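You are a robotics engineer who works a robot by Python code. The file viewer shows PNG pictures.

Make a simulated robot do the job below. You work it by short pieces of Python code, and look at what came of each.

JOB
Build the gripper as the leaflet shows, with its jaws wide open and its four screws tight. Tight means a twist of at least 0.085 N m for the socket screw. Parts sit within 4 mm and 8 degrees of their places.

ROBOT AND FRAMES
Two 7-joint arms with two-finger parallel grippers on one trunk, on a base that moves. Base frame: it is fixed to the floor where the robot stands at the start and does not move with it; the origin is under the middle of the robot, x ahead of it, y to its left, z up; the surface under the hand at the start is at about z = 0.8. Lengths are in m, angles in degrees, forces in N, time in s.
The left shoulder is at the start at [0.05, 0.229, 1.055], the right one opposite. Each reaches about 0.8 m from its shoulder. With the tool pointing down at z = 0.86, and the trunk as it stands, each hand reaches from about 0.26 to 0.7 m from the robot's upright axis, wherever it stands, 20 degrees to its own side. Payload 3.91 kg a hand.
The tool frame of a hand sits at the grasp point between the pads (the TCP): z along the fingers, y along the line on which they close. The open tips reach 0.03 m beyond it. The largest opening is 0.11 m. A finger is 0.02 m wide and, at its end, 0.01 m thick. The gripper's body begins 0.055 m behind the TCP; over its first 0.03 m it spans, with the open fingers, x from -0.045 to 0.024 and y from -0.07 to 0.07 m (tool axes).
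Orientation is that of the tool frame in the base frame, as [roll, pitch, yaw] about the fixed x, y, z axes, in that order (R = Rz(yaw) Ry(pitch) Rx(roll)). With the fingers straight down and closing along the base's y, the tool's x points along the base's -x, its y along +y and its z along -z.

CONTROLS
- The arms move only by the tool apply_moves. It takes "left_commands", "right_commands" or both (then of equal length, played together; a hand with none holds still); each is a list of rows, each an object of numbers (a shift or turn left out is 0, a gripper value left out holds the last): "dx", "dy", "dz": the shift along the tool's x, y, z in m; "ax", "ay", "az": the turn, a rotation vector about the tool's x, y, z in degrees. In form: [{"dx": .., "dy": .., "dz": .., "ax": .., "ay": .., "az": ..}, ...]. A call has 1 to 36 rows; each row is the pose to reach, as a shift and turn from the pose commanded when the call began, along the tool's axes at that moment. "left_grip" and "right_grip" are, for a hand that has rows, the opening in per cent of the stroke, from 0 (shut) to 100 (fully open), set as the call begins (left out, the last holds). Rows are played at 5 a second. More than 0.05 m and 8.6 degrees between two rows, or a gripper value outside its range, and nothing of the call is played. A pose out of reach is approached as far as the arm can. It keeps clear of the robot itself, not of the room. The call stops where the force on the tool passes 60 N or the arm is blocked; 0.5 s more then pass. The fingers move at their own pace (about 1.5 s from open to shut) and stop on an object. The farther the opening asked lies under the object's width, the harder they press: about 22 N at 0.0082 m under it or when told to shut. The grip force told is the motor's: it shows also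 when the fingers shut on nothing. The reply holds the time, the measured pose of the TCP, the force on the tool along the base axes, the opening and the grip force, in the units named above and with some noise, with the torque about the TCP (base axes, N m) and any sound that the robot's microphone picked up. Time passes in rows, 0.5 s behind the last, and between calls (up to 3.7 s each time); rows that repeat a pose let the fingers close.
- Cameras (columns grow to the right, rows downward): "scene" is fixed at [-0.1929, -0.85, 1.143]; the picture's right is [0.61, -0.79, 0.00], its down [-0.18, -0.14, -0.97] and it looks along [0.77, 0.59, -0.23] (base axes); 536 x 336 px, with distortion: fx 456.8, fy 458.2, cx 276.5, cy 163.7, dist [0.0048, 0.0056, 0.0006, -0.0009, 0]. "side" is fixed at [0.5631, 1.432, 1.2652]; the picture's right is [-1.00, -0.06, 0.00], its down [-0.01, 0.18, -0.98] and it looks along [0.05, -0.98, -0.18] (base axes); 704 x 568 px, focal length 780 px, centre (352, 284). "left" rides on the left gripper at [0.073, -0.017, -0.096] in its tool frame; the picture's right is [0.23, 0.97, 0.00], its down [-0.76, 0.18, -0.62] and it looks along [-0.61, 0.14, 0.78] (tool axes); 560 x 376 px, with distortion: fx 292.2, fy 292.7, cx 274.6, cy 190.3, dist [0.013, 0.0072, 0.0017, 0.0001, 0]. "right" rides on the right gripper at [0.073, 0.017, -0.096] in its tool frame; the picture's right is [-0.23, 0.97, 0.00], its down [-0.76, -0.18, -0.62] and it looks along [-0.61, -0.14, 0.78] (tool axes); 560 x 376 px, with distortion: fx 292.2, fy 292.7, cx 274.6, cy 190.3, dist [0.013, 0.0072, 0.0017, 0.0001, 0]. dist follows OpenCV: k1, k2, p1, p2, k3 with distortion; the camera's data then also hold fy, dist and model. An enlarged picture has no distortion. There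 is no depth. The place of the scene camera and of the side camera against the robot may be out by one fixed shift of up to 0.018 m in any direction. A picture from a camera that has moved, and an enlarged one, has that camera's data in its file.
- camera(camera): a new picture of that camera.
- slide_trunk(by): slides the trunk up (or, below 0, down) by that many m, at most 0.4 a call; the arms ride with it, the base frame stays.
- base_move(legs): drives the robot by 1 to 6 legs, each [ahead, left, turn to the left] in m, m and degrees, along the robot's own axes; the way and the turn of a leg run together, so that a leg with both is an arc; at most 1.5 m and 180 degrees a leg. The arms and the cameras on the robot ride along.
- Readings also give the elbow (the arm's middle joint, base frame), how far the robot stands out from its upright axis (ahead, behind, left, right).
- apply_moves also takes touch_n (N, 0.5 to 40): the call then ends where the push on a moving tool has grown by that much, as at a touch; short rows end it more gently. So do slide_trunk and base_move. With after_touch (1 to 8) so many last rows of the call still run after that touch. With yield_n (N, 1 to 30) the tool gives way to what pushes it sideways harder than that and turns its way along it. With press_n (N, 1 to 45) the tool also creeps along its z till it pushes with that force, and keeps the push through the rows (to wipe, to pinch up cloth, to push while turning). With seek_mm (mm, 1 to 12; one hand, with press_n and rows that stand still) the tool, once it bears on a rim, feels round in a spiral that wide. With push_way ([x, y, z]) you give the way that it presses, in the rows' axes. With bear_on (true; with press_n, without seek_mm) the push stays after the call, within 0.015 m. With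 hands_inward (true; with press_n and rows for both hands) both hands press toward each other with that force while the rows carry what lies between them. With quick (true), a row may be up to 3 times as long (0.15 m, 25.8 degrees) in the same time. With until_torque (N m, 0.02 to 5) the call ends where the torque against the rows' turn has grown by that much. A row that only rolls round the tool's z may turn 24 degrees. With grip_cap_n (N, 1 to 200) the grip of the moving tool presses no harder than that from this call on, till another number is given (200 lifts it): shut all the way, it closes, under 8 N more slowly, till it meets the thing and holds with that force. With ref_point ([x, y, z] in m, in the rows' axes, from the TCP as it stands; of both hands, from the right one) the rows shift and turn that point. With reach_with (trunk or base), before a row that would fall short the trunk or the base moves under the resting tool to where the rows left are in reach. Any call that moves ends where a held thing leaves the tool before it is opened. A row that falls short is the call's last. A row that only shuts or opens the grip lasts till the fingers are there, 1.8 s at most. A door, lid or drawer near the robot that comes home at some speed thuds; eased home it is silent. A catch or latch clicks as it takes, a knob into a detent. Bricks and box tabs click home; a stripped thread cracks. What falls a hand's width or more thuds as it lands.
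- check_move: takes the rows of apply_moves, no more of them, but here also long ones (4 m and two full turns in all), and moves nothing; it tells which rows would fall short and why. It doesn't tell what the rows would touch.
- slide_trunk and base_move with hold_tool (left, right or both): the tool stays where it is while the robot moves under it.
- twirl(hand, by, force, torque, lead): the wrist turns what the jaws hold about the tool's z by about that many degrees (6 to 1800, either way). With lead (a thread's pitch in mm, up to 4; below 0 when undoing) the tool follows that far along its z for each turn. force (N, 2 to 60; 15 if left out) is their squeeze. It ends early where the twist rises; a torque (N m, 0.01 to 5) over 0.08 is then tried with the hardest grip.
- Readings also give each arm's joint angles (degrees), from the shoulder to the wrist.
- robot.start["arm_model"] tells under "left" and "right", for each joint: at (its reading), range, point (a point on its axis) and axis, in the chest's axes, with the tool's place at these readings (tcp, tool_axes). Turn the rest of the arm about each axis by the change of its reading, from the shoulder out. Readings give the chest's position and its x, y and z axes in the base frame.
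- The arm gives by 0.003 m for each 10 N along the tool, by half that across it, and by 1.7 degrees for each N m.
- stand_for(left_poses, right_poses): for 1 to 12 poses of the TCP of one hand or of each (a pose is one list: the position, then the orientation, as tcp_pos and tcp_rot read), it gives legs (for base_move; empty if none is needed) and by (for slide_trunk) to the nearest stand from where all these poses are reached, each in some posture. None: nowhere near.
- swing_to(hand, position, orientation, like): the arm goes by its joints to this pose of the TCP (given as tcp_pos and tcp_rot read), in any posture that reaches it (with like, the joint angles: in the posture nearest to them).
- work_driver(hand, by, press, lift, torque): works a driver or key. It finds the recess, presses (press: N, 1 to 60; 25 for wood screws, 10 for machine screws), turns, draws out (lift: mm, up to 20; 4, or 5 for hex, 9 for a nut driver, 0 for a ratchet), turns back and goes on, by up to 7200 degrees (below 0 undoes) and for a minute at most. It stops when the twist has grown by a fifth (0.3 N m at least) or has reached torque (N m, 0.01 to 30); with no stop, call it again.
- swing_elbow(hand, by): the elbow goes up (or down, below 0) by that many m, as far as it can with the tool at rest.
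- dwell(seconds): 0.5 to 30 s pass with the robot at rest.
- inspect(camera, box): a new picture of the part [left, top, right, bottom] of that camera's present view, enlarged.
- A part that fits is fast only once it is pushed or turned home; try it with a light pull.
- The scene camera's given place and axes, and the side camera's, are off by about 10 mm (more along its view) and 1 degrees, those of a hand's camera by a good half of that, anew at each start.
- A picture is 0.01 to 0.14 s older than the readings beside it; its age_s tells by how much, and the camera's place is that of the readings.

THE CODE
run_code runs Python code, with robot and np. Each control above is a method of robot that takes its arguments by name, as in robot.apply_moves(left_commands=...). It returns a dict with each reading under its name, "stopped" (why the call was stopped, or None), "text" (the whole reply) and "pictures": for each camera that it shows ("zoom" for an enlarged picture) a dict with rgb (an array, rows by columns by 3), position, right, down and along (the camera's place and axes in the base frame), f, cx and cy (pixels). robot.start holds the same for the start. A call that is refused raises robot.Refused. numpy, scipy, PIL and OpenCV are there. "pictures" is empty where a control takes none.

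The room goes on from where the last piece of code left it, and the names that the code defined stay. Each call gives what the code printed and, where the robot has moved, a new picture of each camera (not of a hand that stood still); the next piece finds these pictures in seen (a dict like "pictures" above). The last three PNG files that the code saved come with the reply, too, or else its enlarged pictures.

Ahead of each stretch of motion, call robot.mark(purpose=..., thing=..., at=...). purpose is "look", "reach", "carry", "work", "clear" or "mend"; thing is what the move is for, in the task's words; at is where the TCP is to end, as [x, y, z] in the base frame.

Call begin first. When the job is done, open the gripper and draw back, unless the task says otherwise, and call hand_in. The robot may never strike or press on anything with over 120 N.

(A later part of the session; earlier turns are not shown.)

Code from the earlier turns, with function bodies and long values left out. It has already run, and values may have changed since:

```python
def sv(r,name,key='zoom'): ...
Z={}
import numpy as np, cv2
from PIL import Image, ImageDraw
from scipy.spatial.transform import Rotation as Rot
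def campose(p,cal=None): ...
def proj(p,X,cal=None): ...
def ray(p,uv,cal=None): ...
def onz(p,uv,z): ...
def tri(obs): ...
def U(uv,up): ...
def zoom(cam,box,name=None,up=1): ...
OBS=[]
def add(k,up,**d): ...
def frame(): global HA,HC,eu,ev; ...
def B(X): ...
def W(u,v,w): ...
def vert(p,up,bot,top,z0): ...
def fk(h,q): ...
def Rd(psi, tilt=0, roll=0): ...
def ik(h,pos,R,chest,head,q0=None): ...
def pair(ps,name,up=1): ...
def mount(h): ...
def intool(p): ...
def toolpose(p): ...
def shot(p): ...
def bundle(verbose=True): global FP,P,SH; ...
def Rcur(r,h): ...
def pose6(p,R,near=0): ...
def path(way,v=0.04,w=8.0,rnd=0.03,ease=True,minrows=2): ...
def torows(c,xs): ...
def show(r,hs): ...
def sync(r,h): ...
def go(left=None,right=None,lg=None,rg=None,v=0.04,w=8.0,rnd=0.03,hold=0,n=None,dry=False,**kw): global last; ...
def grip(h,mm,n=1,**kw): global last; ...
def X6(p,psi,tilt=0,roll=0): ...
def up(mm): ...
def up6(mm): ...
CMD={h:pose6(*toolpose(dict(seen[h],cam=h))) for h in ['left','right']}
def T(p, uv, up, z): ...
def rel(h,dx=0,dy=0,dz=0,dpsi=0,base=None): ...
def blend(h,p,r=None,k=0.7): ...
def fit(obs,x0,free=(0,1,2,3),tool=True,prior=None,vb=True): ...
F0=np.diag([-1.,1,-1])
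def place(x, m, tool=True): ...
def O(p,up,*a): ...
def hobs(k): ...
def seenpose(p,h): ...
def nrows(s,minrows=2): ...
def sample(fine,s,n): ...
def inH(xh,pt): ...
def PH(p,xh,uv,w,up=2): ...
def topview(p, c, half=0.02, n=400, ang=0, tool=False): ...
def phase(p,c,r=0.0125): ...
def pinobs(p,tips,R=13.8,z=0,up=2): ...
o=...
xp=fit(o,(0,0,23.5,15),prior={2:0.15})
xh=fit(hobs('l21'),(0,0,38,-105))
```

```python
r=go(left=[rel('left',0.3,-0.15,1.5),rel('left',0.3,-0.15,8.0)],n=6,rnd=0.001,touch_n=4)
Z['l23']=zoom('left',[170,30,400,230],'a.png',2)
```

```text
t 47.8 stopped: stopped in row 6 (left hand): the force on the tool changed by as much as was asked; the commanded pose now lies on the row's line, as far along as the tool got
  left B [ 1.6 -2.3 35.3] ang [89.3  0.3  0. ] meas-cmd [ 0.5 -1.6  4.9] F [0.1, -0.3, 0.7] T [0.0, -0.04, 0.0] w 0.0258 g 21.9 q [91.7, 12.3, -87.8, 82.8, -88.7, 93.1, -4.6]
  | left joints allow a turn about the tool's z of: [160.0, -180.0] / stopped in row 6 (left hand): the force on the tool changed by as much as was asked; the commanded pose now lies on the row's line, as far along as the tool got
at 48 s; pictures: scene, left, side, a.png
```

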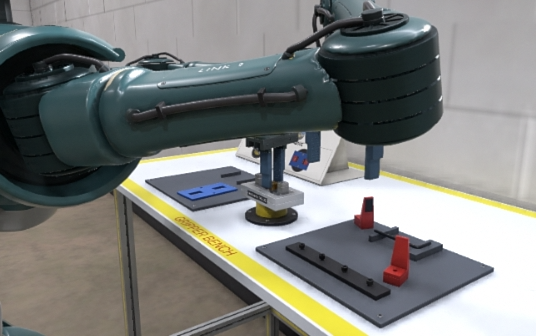

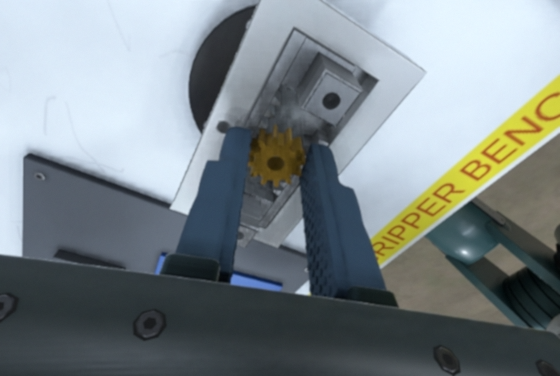

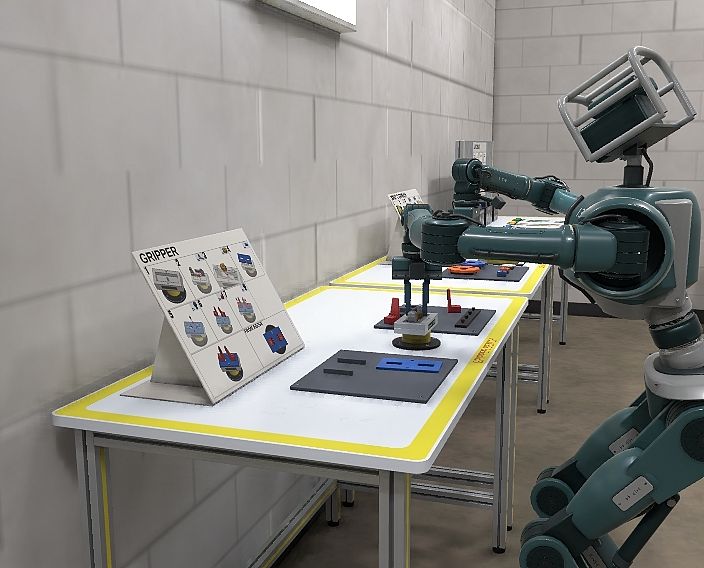

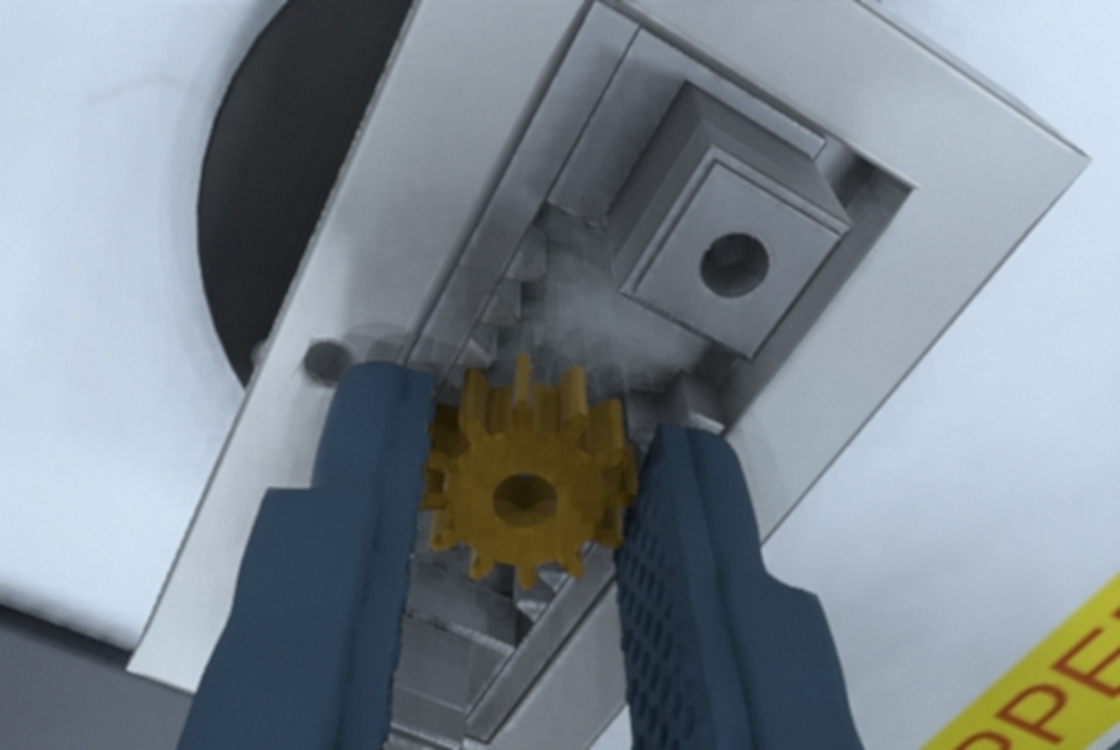

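```python
add('l23',2,Hmm=(1091,158),Kmm=(918,187),hp=(328,363),Hpp=(126,668),Kmp=(487,742))
xh=fit(hobs('l23'),(0,0,35,-105))
print('pinion in housing',inH(xh,xp[:3]),'tooth angle to u',(xp[3]-xh[3]+15)%30-15)
Z['s3']=zoom('scene',[245,165,305,203],'a.png',2)
Z['d3']=zoom('side',[390,295,442,337],'b.png',1.4)
Z['l24']=zoom('left',[230,110,326,174],'c.png',2)
```

```text
fit [  -1.61    0.23   34.75 -105.54    0.      0.  ] res [0.5 1.4 1.1 0.4 2.6]
pinion in housing [0.11 0.32 9.81] tooth angle to u 0.22140538919660457
at 48 s; pictures: a.png, b.png, c.png
```

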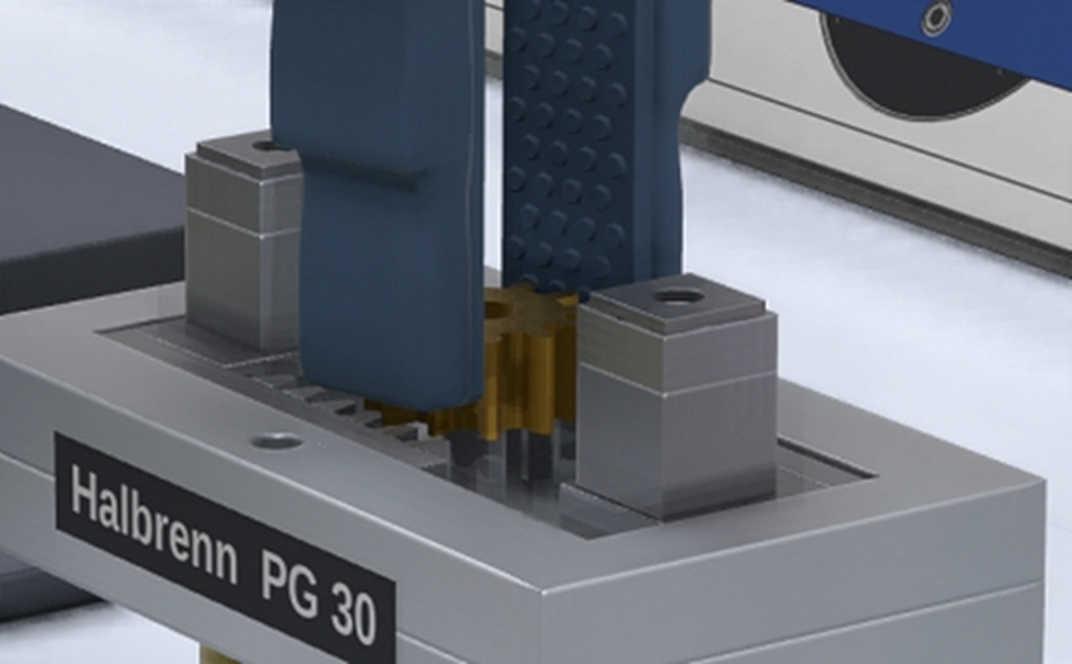

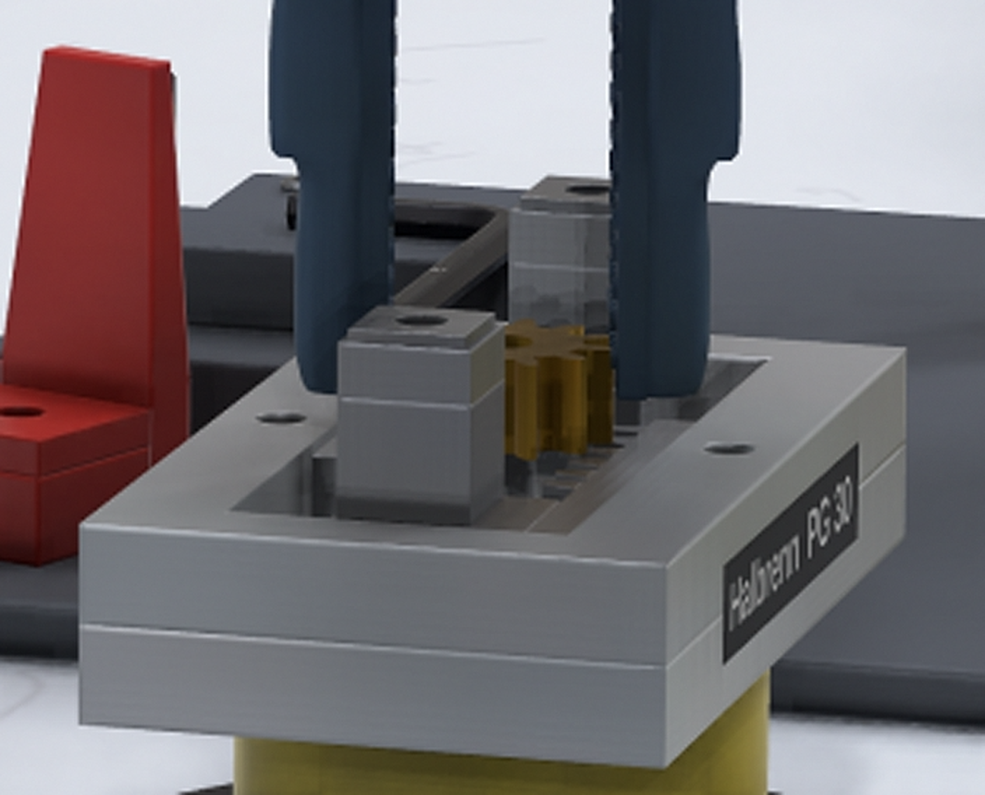

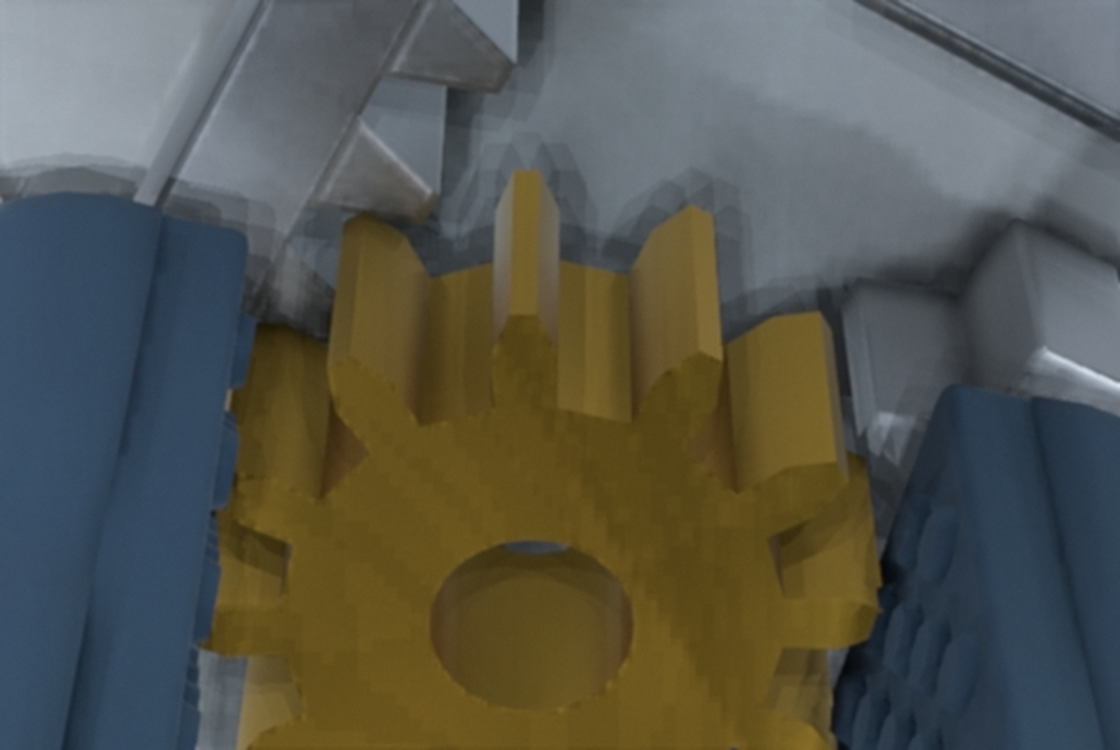

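```python
add('s3',2,Hmm=(541,593),Hpm=(1046,481),hm=(276,441),Kmm=(590,539),Kmp=(93,332),Kpm=(878,476))
add('d3',1.4,Hpp=(80,527),Hmp=(667,564),Hmm=(906,348),hp=(280,417),hm=(730,449),Kpp=(233,511),Kmp=(571,533),Kmm=(771,360))
bundle()
xh=fit(hobs('l23'),(0,0,35,-105))
def Hcam(p,xh):
    # a hand picture with its pose taken from the housing seen in it
    t,R=mount(p['cam']); Rh=Rot.from_euler('z',HA,degrees=True).as_matrix()@Rot.from_euler('ZYX',[xh[3],xh[5],xh[4]],degrees=True).as_matrix().T@F0
    tp=HC-Rh@xh[:3]/1000; q=dict(p); Rc=Rh@R; q.update(position=tp+Rh@t,right=Rc[:,0],down=Rc[:,1],along=Rc[:,2]); return q
q24=Hcam(Z['l24'],xh)
a=tri([(q24,U((526,317),2)),(Z['s3'],U((540,338),2))]); print('tooth -v top',B(a))
a=tri([(q24,U((527,171),2)),(Z['s3'],U((540,433),2))]); print('tooth -v bottom',B(a))
a=tri([(q24,U((711,355),2)),(Z['s3'],U((491,343),2))]); print('tooth next top',B(a))
a=tri([(q24,U((702,208),2)),(Z['s3'],U((491,439),2))]); print('tooth next bottom',B(a))
def crop(p,box,up,name,lines=(),pts=(),gain=1.0):
    im=np.clip(p['rgb'].astype(float)*gain,0,255).astype(np.uint8); im=Image.fromarray(im).crop(box).resize(((box[2]-box[0])*up,(box[3]-box[1])*up),Image.BICUBIC); d=ImageDraw.Draw(im)
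    f=lambda X:[tuple((uv+0.5-box[:2])*up) for uv in proj(p,np.array(X))]
    for L,c in lines: d.line(f(L),fill=c,width=1)
    for X in pts:
        u,v=f([X])[0]; d.ellipse([u-2,v-2,u+2,v+2],fill=(255,0,0))
    im.save(name)
crop(Z['s3'],(110,130,330,260),5,'a.png',gain=1.5)
for uv in [(505,77),(430,206)]: print('r1 tip',B(onz(q24,U(uv,2),HC[2]-0.0009)))
```

```text
scene [-0.36 -0.46 -0.36] [ 6.3 10.2 13.8]
side [0.2  0.24 0.27] [-10.   20.2   2.6]
left [-0.56 -0.23 -0.37] [-0.2 -3.7  8.1]
right [-0.58 -0.15 -0.18] [ 6.2 -1.5  0.2]
finger [-0.19530627  1.0769291  -0.51808265] [[-0.0, -1.0], [-0.9, 6.0], [-1.2, 0.3], [-1.3, -0.7], [-0.2, -0.2], [1.8, -1.5], [0.7, 1.4], [-0.8, -3.8], [-1.1, 0.6], [1.5, -0.5], [1.4, 1.5]]
left [ 0.03  0.02 -0.05] [ 0.1  0.2 -0.1]
left [ 0.03 -0.02  0.  ] [ 0.3 -0.2  1.6]
left [-0.02  0.    0.07] [ 0.7 -0.4 -0.3]
left [-0.   -0.02  0.06] [ 0.1 -0.8  0.2]
left [-0.05  0.06  0.04] [ 0.6  0.2 -0.2]
left [ 0.01 -0.02  0.01] [-0.3 -0.3  0.1]
left [-0.02  0.03 -0.  ] [ 0.   0.6 -0.3]
left [ 0.01  0.04 -0.04] [-0.1 -0.4 -0.5]
left [-0.04  0.04 -0.05] [0.6 0.1 0.6]
left [ 0.03 -0.05 -0.  ] [-0.4 -0.5  0.3]
left [-0.02  0.   -0.03] [-0.2  0.2 -0.1]
left [0.06 0.   0.01] [ 0.4  0.1 -0.4]
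left [ 0.02 -0.03  0.  ] [-0.6 -0.4 -0.3]
left [0.02 0.   0.  ] [ 0.1 -0.4 -0.1]
right [-0.01 -0.07  0.02] [-0.5  0.4 -0.1]
right [-0.02  0.02  0.  ] [-0.1  0.6 -0.9]
right [-0.04  0.01 -0.03] [0.  0.7 0.6]
worst [(5.0, 'd3', 'Kpp'), (4.5, 'd3', 'Kmp'), (3.9, 'd3', 'Hpp'), (3.2, 'd3', 'Kmm'), (2.6, 'd3', 'Hmm'), (2.3, 'd3', 'Hmp')] mean 0.5987234042553191
[ 516.11046489 -293.14966694  862.48509378] -15.982492907259314
fit [  -1.63    0.17   34.83 -105.43    0.      0.  ] res [0.4 0.3 1.  0.4 1.5]
tooth -v top [ 4.9 -9.   8. ]
tooth -v bottom [ 5.  -9.2 -3.3]
tooth next top [ -2.4 -10.6   8.6]
tooth next bottom [ -2.4 -10.9  -2.8]
r1 tip [  9.7 -14.9  -0.9]
r1 tip [ 9.7 -8.7 -0.9]
at 48 s; pictures: a.png
```

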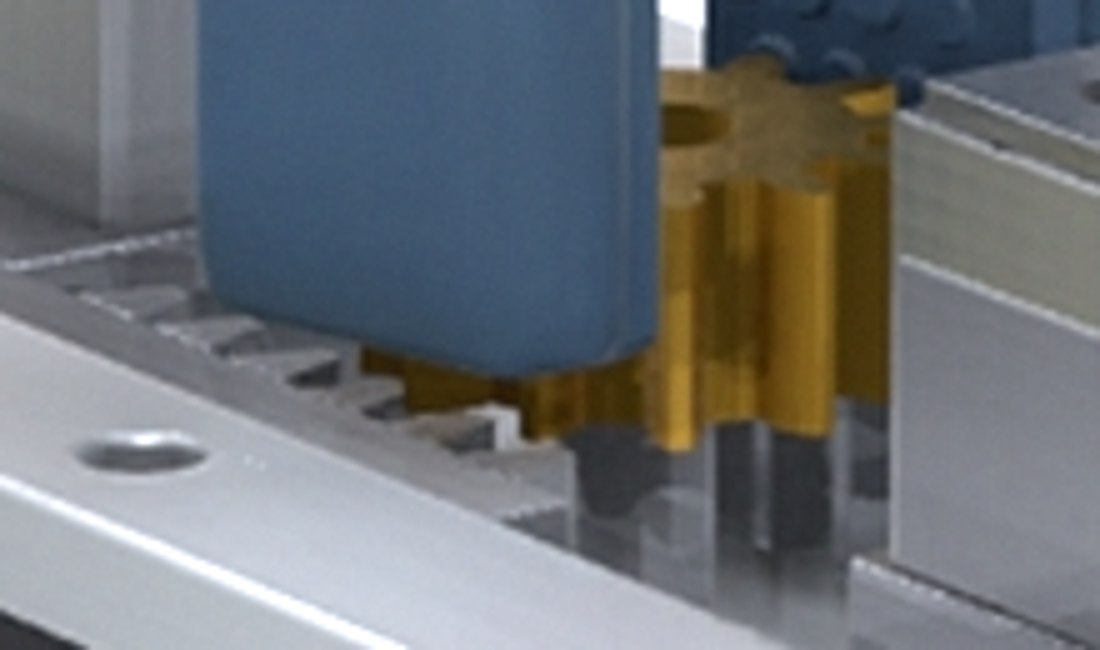

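```python
def pinmodel(c,ang,h=11.2):
    L=[];top=[];bot=[]
    for k in range(12):
        a=np.radians(ang+30*k); e=np.array([np.cos(a),np.sin(a)]); n=np.array([-e[1],e[0]])
        for r,s in [(9.8,-1.2),(12,-1.3),(13.8,-0.5),(13.8,0.5),(12,1.3),(9.8,1.2)]:
            q=np.array(c[:2])+r*e+s*n; top.append(W(q[0],q[1],c[2])); bot.append(W(q[0],q[1],c[2]-h))
    return [(top+top[:1],(255,0,0)),(bot+bot[:1],(0,255,0))]
def rackmodel(s,v0,u0=0,w=-0.9):
    pts=[(14.4,10)]
    for k in range(6):
        d=18.4+6.283*k; pts+=[(14.4,d-2.1),(10,d-0.7),(10,d+0.7),(14.4,d+2.1)]
    pts+=[(14.4,56),(19.6,56),(19.6,-9.9)]
    return [([W(u0+s*n,v0+s*d,w) for n,d in pts],(0,255,255))]
hous=[([P[n] for n in ['Kmm','Kmp','Kpp','Kpm','Kmm']],(255,255,0)),([P[n] for n in ['Hmm','Hmp','Hpp','Hpm','Hmm']],(255,255,0))]
L=pinmodel((0.1,0.3,9.9),0.2)+rackmodel(1,-39.9)+rackmodel(-1,40)+hous
crop(Z['s3'],(110,130,330,280),5,'a.png',L,gain=1.4)
crop(Z['d3'],(280,200,500,380),5,'b.png',L,gain=1.4)
crop(q24,(0,0,560,375),2,'c.png',L,gain=1.3)
print([(n,(proj(Z[k],P[n])-uv).round(1)) for k,n,uv in OBS if k in('d3','s3')])
```

```text
[('Hmm', array([ 0.5, -1.5])), ('Hpm', array([-0.5, -0.8])), ('hm', array([-0.2,  0.2])), ('Kmm', array([-1.3, -0.1])), ('Kmp', array([-0.7, -0.3])), ('Kpm', array([0.5, 0.4])), ('Hpp', array([-0.3, -3.8])), ('Hmp', array([-2.2,  0.3])), ('Hmm', array([-2.6, -0.3])), ('hp', array([-0.3,  0.8])), ('hm', array([-1. , -0.9])), ('Kpp', array([-5. , -0.1])), ('Kmp', array([-4.3,  1.1])), ('Kmm', array([-2. , -2.6]))]
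at 48 s; pictures: a.png, b.png, c.png
```

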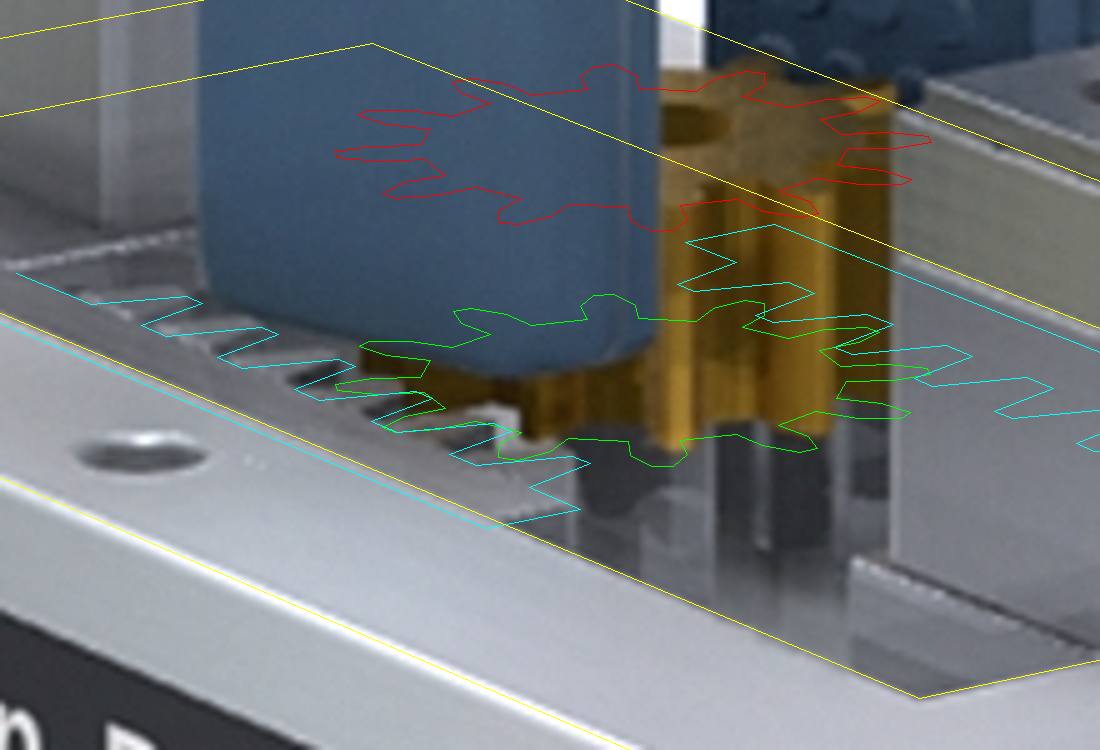

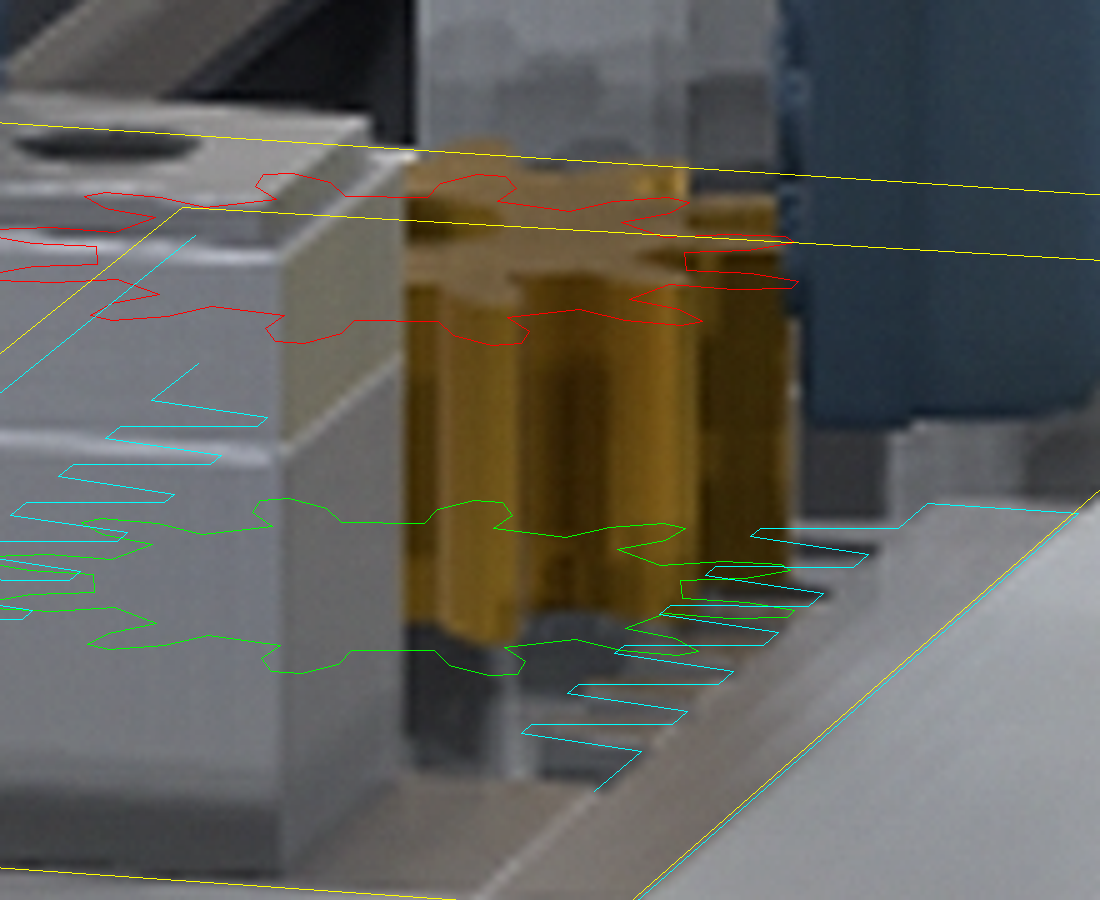

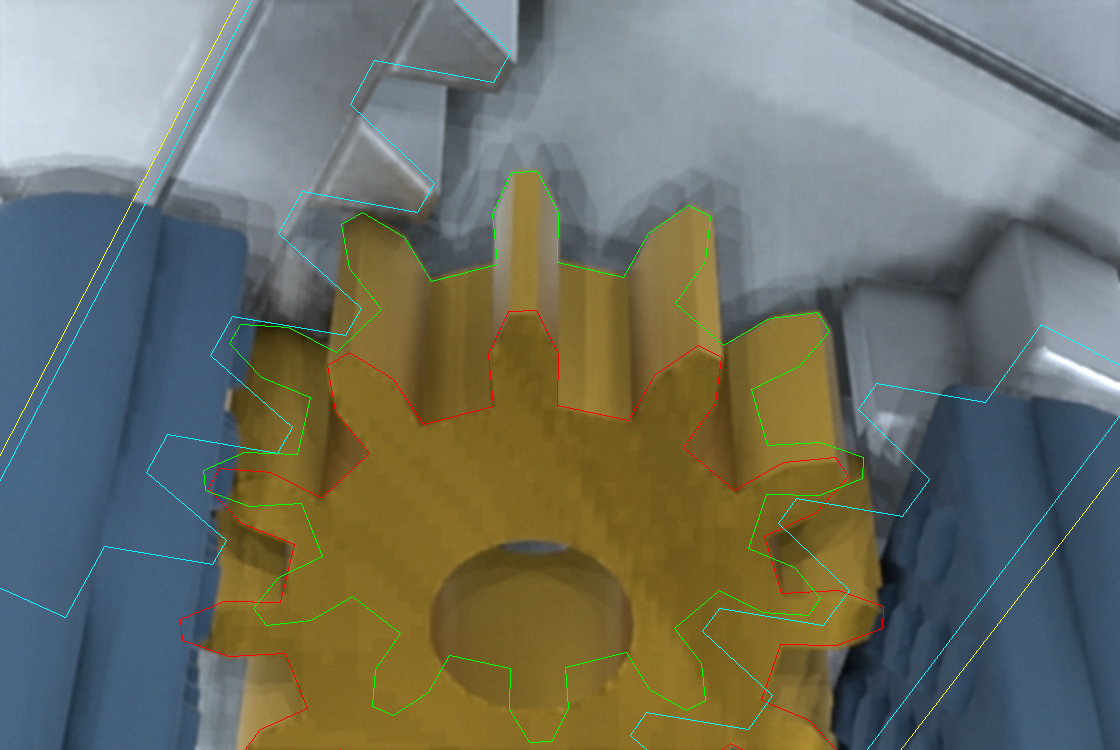

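```python
robot.mark(purpose='work',thing='pinion',at=list(W(0,0,30)))
r=go(left=[rel('left',-0.85,-0.22,0)],n=3,hold=5,press_n=3)
Z['s4']=zoom('scene',[245,165,305,203],'a.png',2)
```

```text
t 49.5 stopped: None
  left B [ 1.9 -1.9 35.2] ang [89.3  0.2 -0. ] meas-cmd [ 0.3 -0.5 -0. ] F [-0.9, 0.2, 2.1] T [-0.01, 0.02, 0.02] w 0.0258 g 22.0 q [91.7, 12.4, -87.7, 82.8, -88.8, 93.0, -4.7]
  | left joints allow a turn about the tool's z of: [160.0, -180.0]
at 50 s; pictures: scene, side, a.png
```

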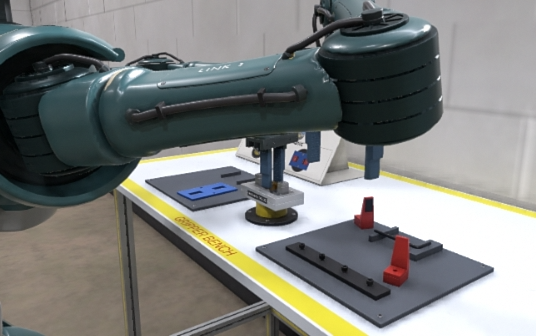

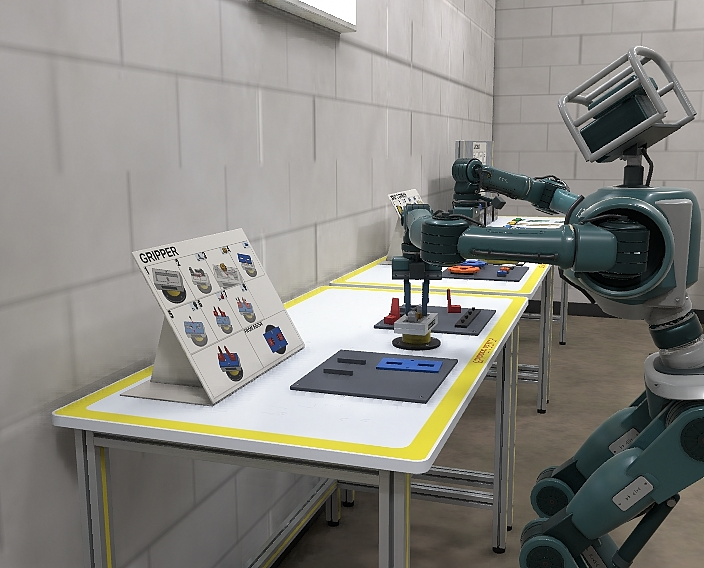

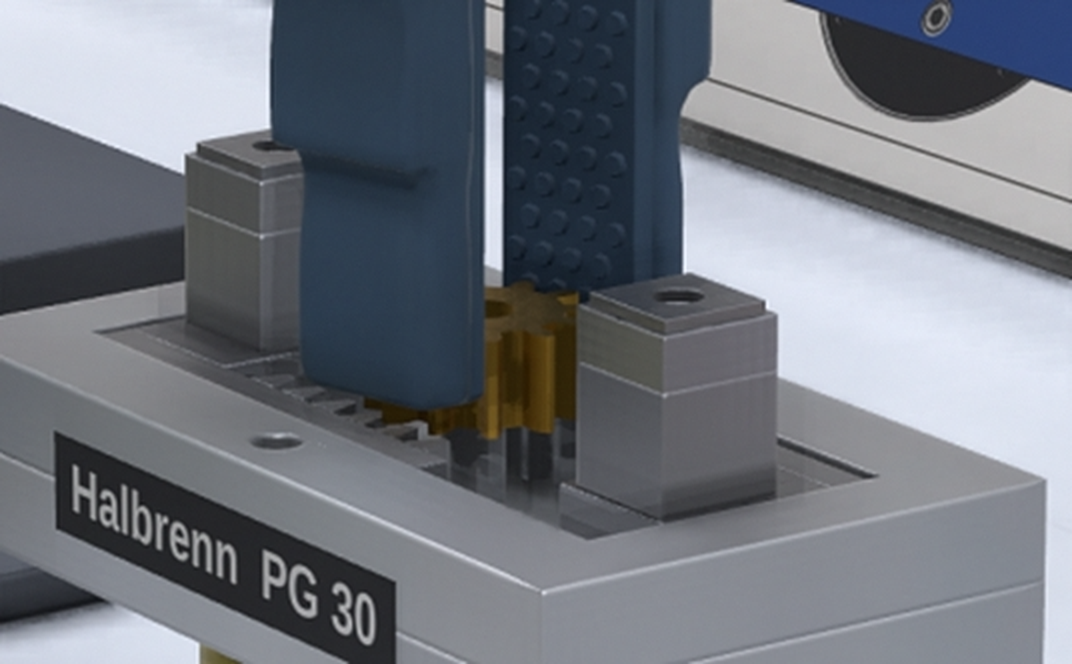

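```python
def gray(p): return cv2.cvtColor(p['rgb'],cv2.COLOR_RGB2GRAY)
def track(p0,p1,uvs,win=31):
    a=np.array(uvs,np.float32).reshape(-1,1,2)
    b,st,e=cv2.calcOpticalFlowPyrLK(gray(p0),gray(p1),a,None,winSize=(win,win),maxLevel=3,criteria=(3,50,0.001)); return b.reshape(-1,2)
def retrack(k0,k1):
    o=[(n,uv) for k,n,uv in OBS if k==k0]; b=track(Z[k0],Z[k1],[uv for n,uv in o],21)
    for (n,_),uv in zip(o,b): OBS.append((k1,n,uv.astype(float)))
Z['l25']=zoom('left',[170,30,400,230]); retrack('l23','l25')
xh0=fit(hobs('l23'),(0,0,35,-105)); xh=fit(hobs('l25'),(0,0,35,-105))
print(inH(xh0,(-1.3,0,23.9)),inH(xh,(-1.3,0,23.9)))
u=[U((530,400),2),U((520,310),2),U((380,170),2),U((560,170),2),U((276,441),2),U((680,296),2)]
print((track(Z['s3'],Z['s4'],u,21)-u).round(2))
u=[U((525,500),2),U((522,380),2),U((570,390),2)]
print((track(Z['l23'],Z['l25'],u,21)-u).round(2))
Z['l26']=zoom('left',[230,110,326,174],'c.png',2)
Z['d4']=zoom('side',[402,305,432,329],'b.png',1.4)
Z['s5']=zoom('scene',[260,180,290,199],'a.png',2)
```

```text
fit [  -1.63    0.17   34.83 -105.43    0.      0.  ] res [0.4 0.3 1.  0.4 1.5]
fit [  -1.4     0.59   34.79 -105.39    0.      0.  ] res [0.4 0.2 0.8 0.3 1.4]
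[ 0.25 -0.27 10.93] [ 0.59  0.06 10.89]
[[ 0.48 -0.46]
 [ 0.25 -0.58]
 [ 2.72  0.05]
 [ 0.36 -0.4 ]
 [ 0.   -0.01]
 [-0.04 -0.01]]
[[-0.04  0.21]
 [ 0.19 -0.27]
 [ 0.11 -0.42]]
at 50 s; pictures: c.png, b.png, a.png
```

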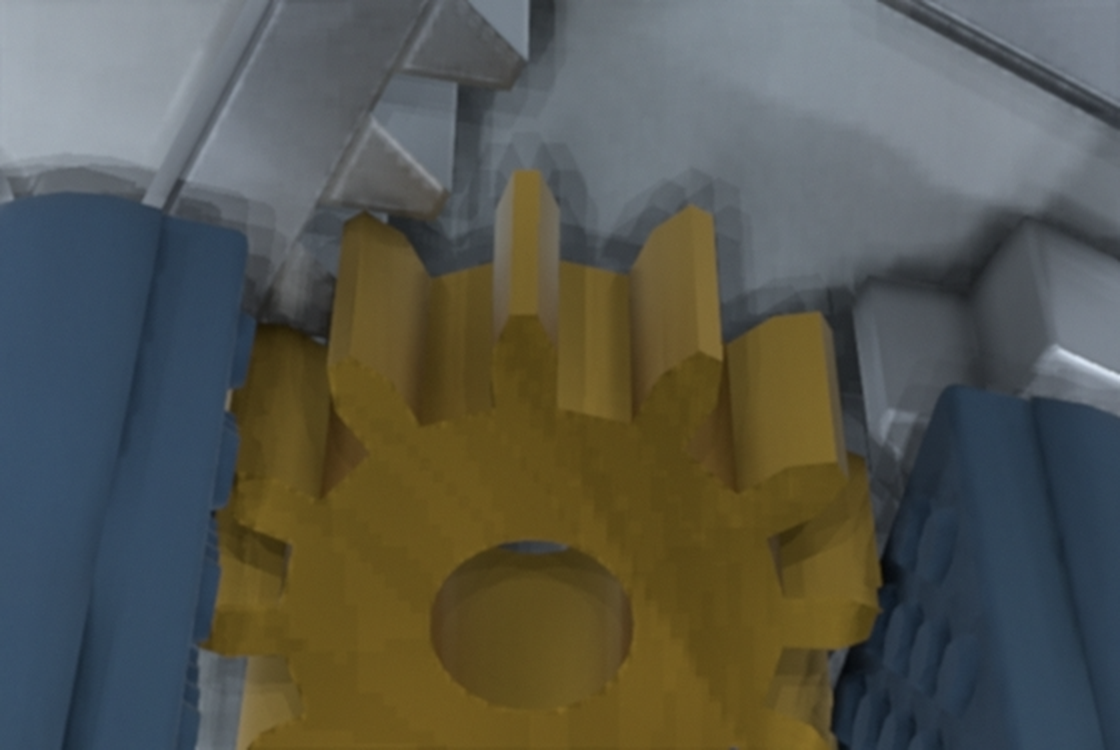

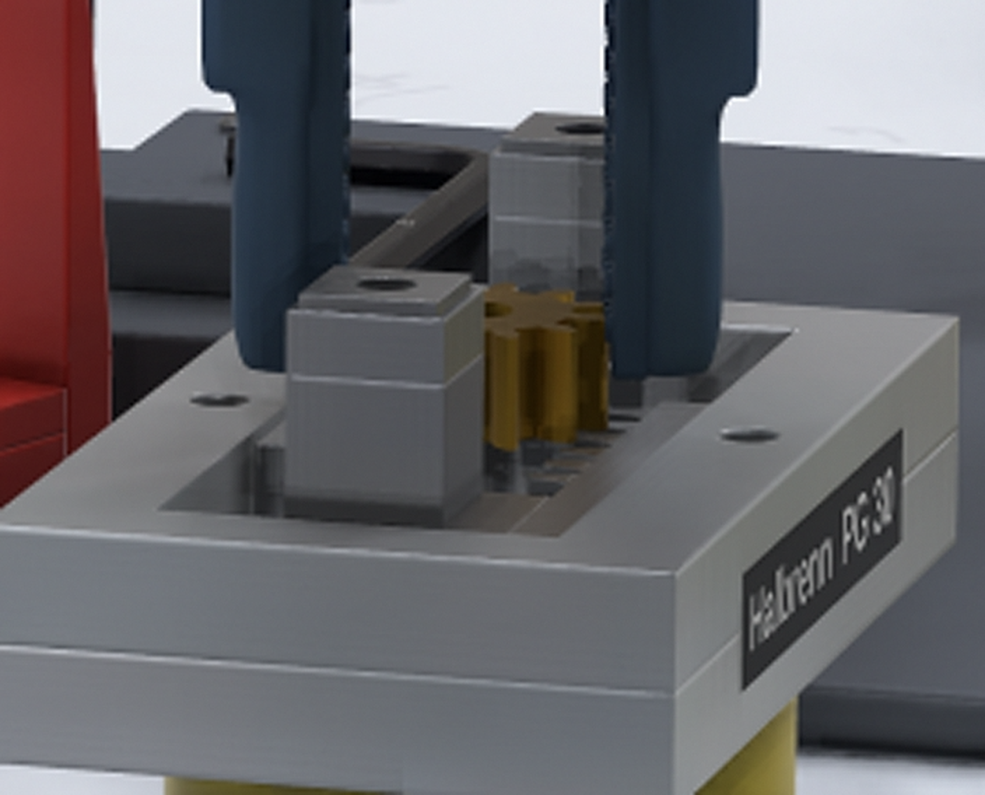

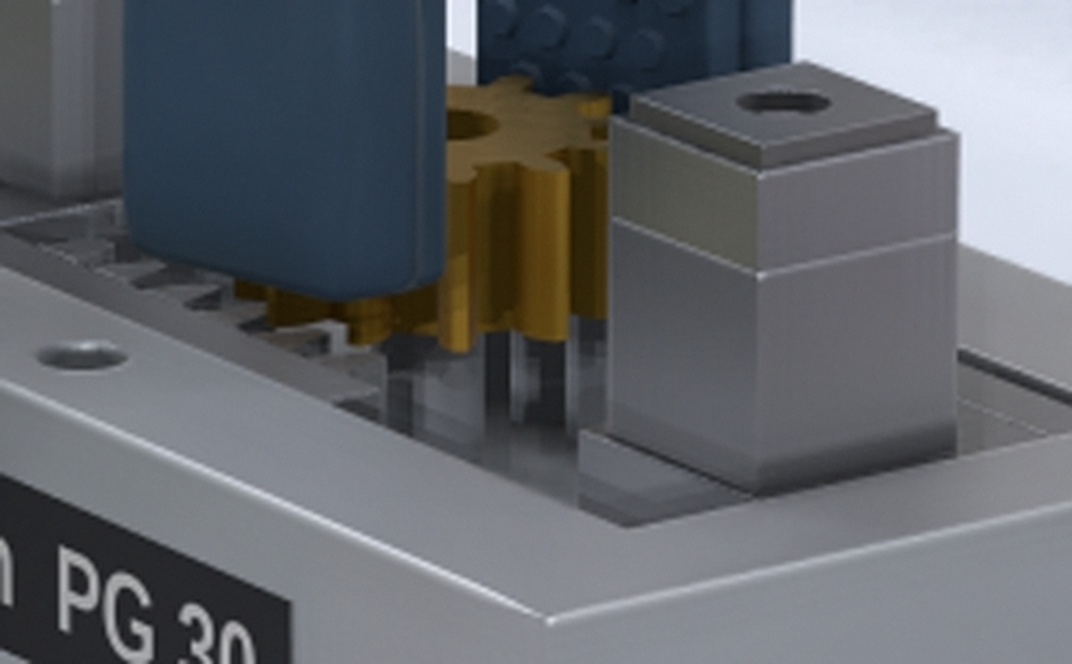

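```python
Z['l27']=zoom('left',[225,85,335,175])
q=Hcam(Z['l27'],xh); q26=Hcam(Z['l26'],xh)
def topshow(q,c,half,n,name,lines=(),gain=1.4,grid=5):
    im=topview(q,W(*c),half/1000,n,HA); im=Image.fromarray(np.clip(im*gain,0,255).astype(np.uint8)); d=ImageDraw.Draw(im)
    f=lambda X:((n-1)/2-((X-W(*c))@ev)*1000/half*n/2,(n-1)/2-((X-W(*c))@eu)*1000/half*n/2)
    for L,col in lines: d.line([f(X) for X in L],fill=col,width=1)
    im.save(name)
topshow(q,(0,-5,-0.3),22,1100,'a.png',pinmodel((0.5,0.05,10.9),0.1)[1:]+rackmodel(1,-39.9,0,-0.3)+rackmodel(-1,40,0,-0.3)+hous)
```

```text
at 50 s; pictures: a.png
```

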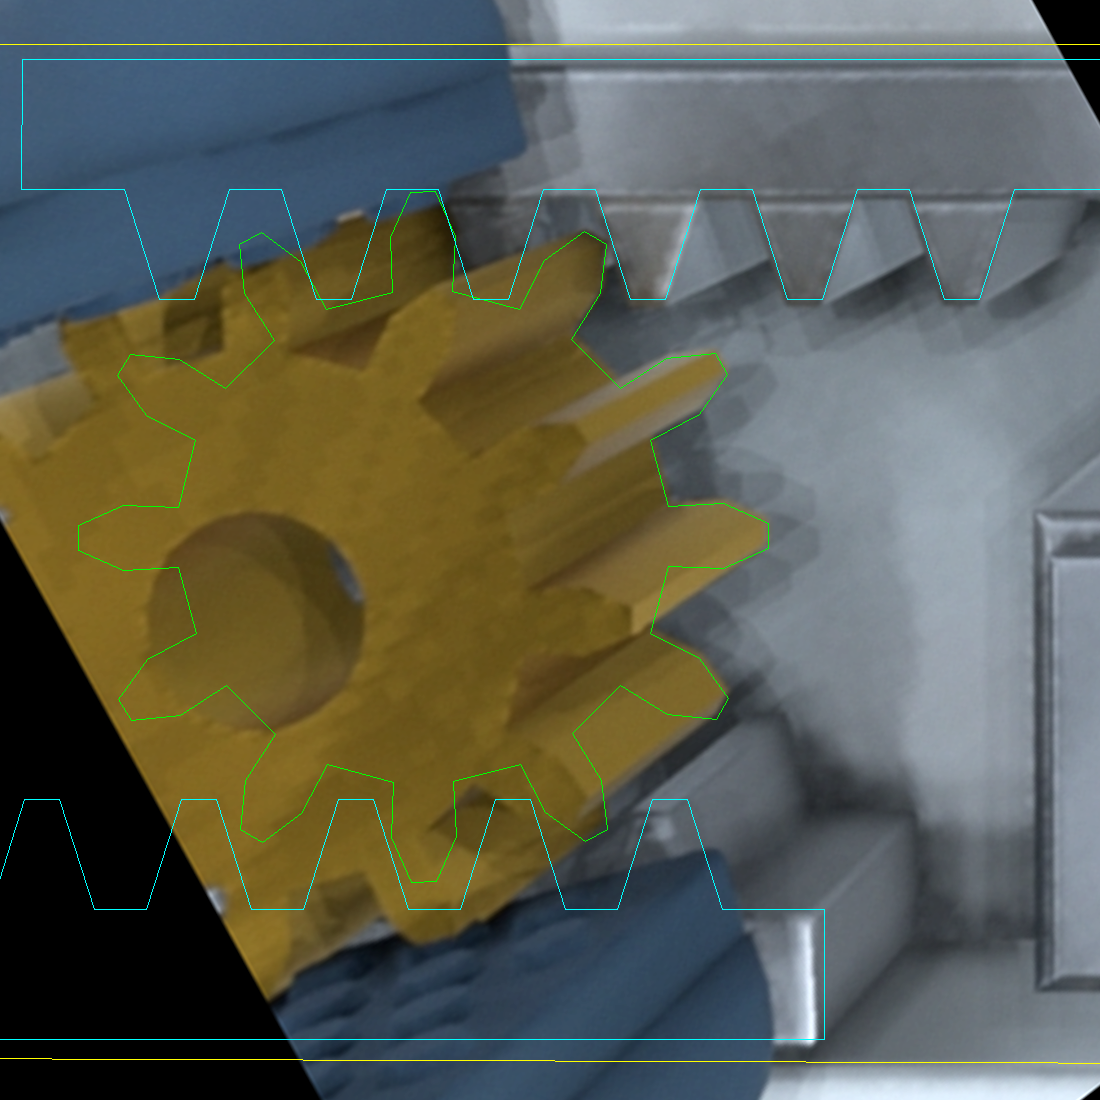

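```python
r=go(left=[rel('left',-0.4,0.95,0,1.0)],n=3,hold=6,press_n=3)
Z['l28']=zoom('left',[170,30,400,230]); retrack('l25','l28'); xh=fit(hobs('l28'),(0,0,35,-105)); print(inH(xh,(-1.3,0,23.9)))
Z['s6']=zoom('scene',[245,165,305,203],'a.png',2)
```

```text
t 51.5 stopped: None
  left B [-0.2 -1.6 29.8] ang [90.4  0.2 -0.1] meas-cmd [-1.   0.5 -5.4] F [0.1, -0.1, 3.0] T [-0.03, 0.03, 0.01] w 0.0258 g 22.0 q [91.2, 12.6, -88.1, 83.4, -89.2, 92.4, -3.3]
  | left joints allow a turn about the tool's z of: [160.0, -170.0]
fit [  -0.65   -0.64   28.95 -106.6     0.      0.  ] res [ 0.2  0.3  0.1  1.6 34. ]
[-0.79  0.44  5.05]
at 52 s; pictures: scene, left, side, a.png
```

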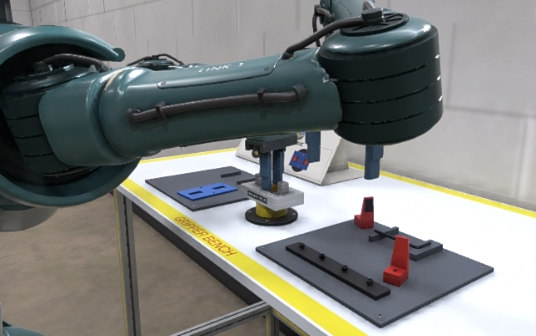

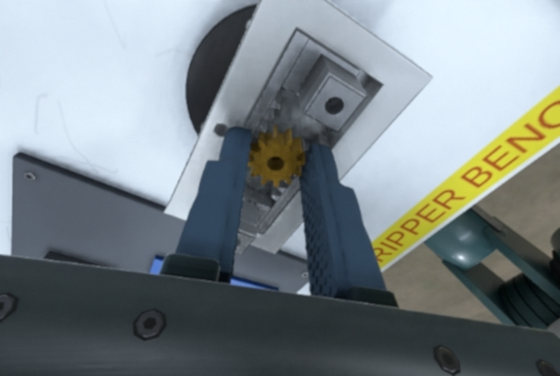

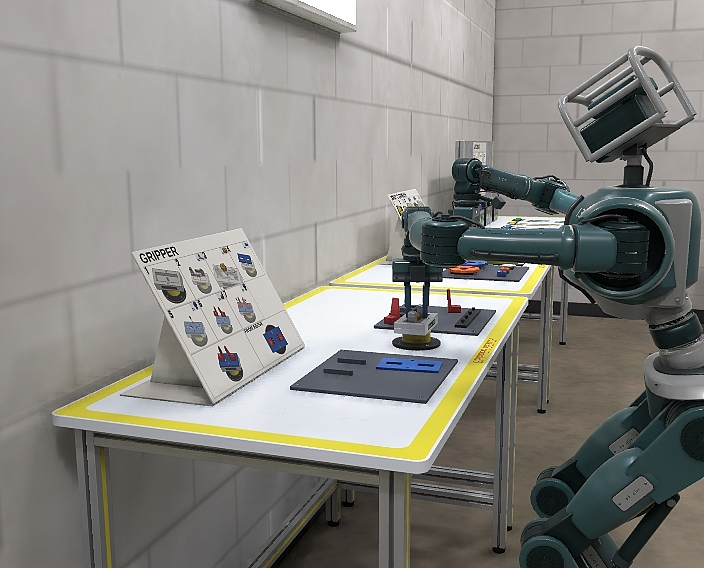

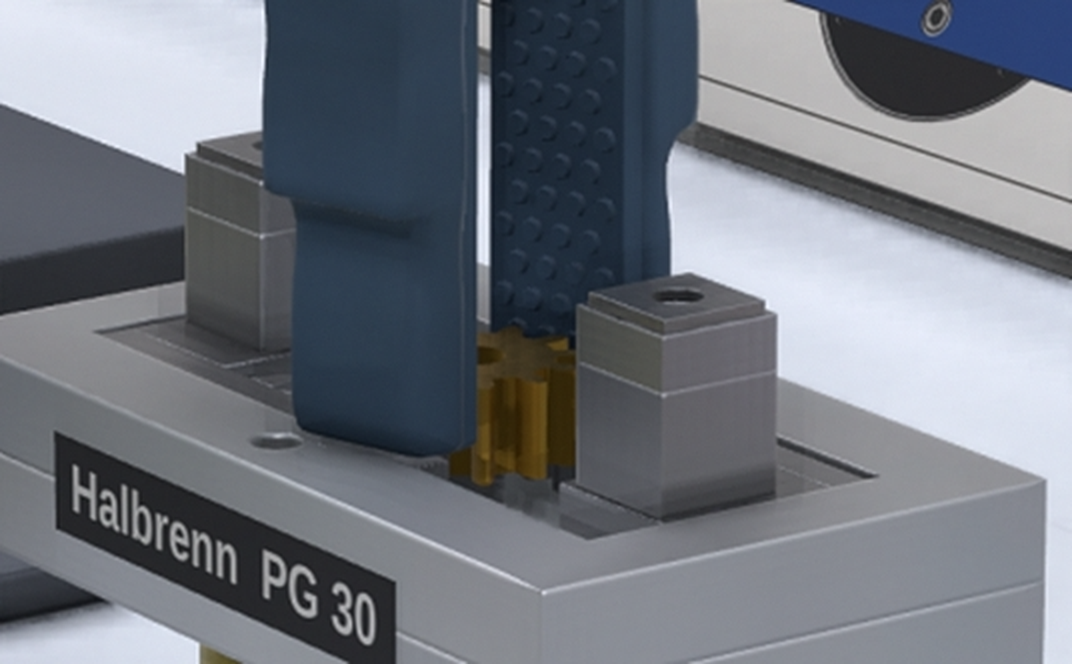

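```python
OBS[:]=[o for o in OBS if not (o[0]=='l28' and o[1]=='Kmp')]
robot.mark(purpose='clear',thing='pinion',at=list(W(0,0,45)))
r=go(left=[rel('left',0,0,-2),rel('left',0,0,-14)],n=6,lg=36,rnd=0.001)
Z['l29']=zoom('left',[170,30,400,230],'a.png',2)
Z['s7']=zoom('scene',[245,165,305,203],'b.png',2)
```

```text
t 53.0 stopped: None
  left B [-0.3 -0.7 41.9] ang [90.4  0.1 -0.1] meas-cmd [ 0.1  0.9 -1.9] F [-0.4, -0.5, -0.2] T [0.01, -0.01, 0.02] w 0.0358 g 0.0 q [92.3, 12.5, -87.3, 83.3, -88.3, 93.6, -3.3]
  | left joints allow a turn about the tool's z of: [160.0, -170.0]
at 53 s; pictures: scene, left, side, a.png, b.png
```

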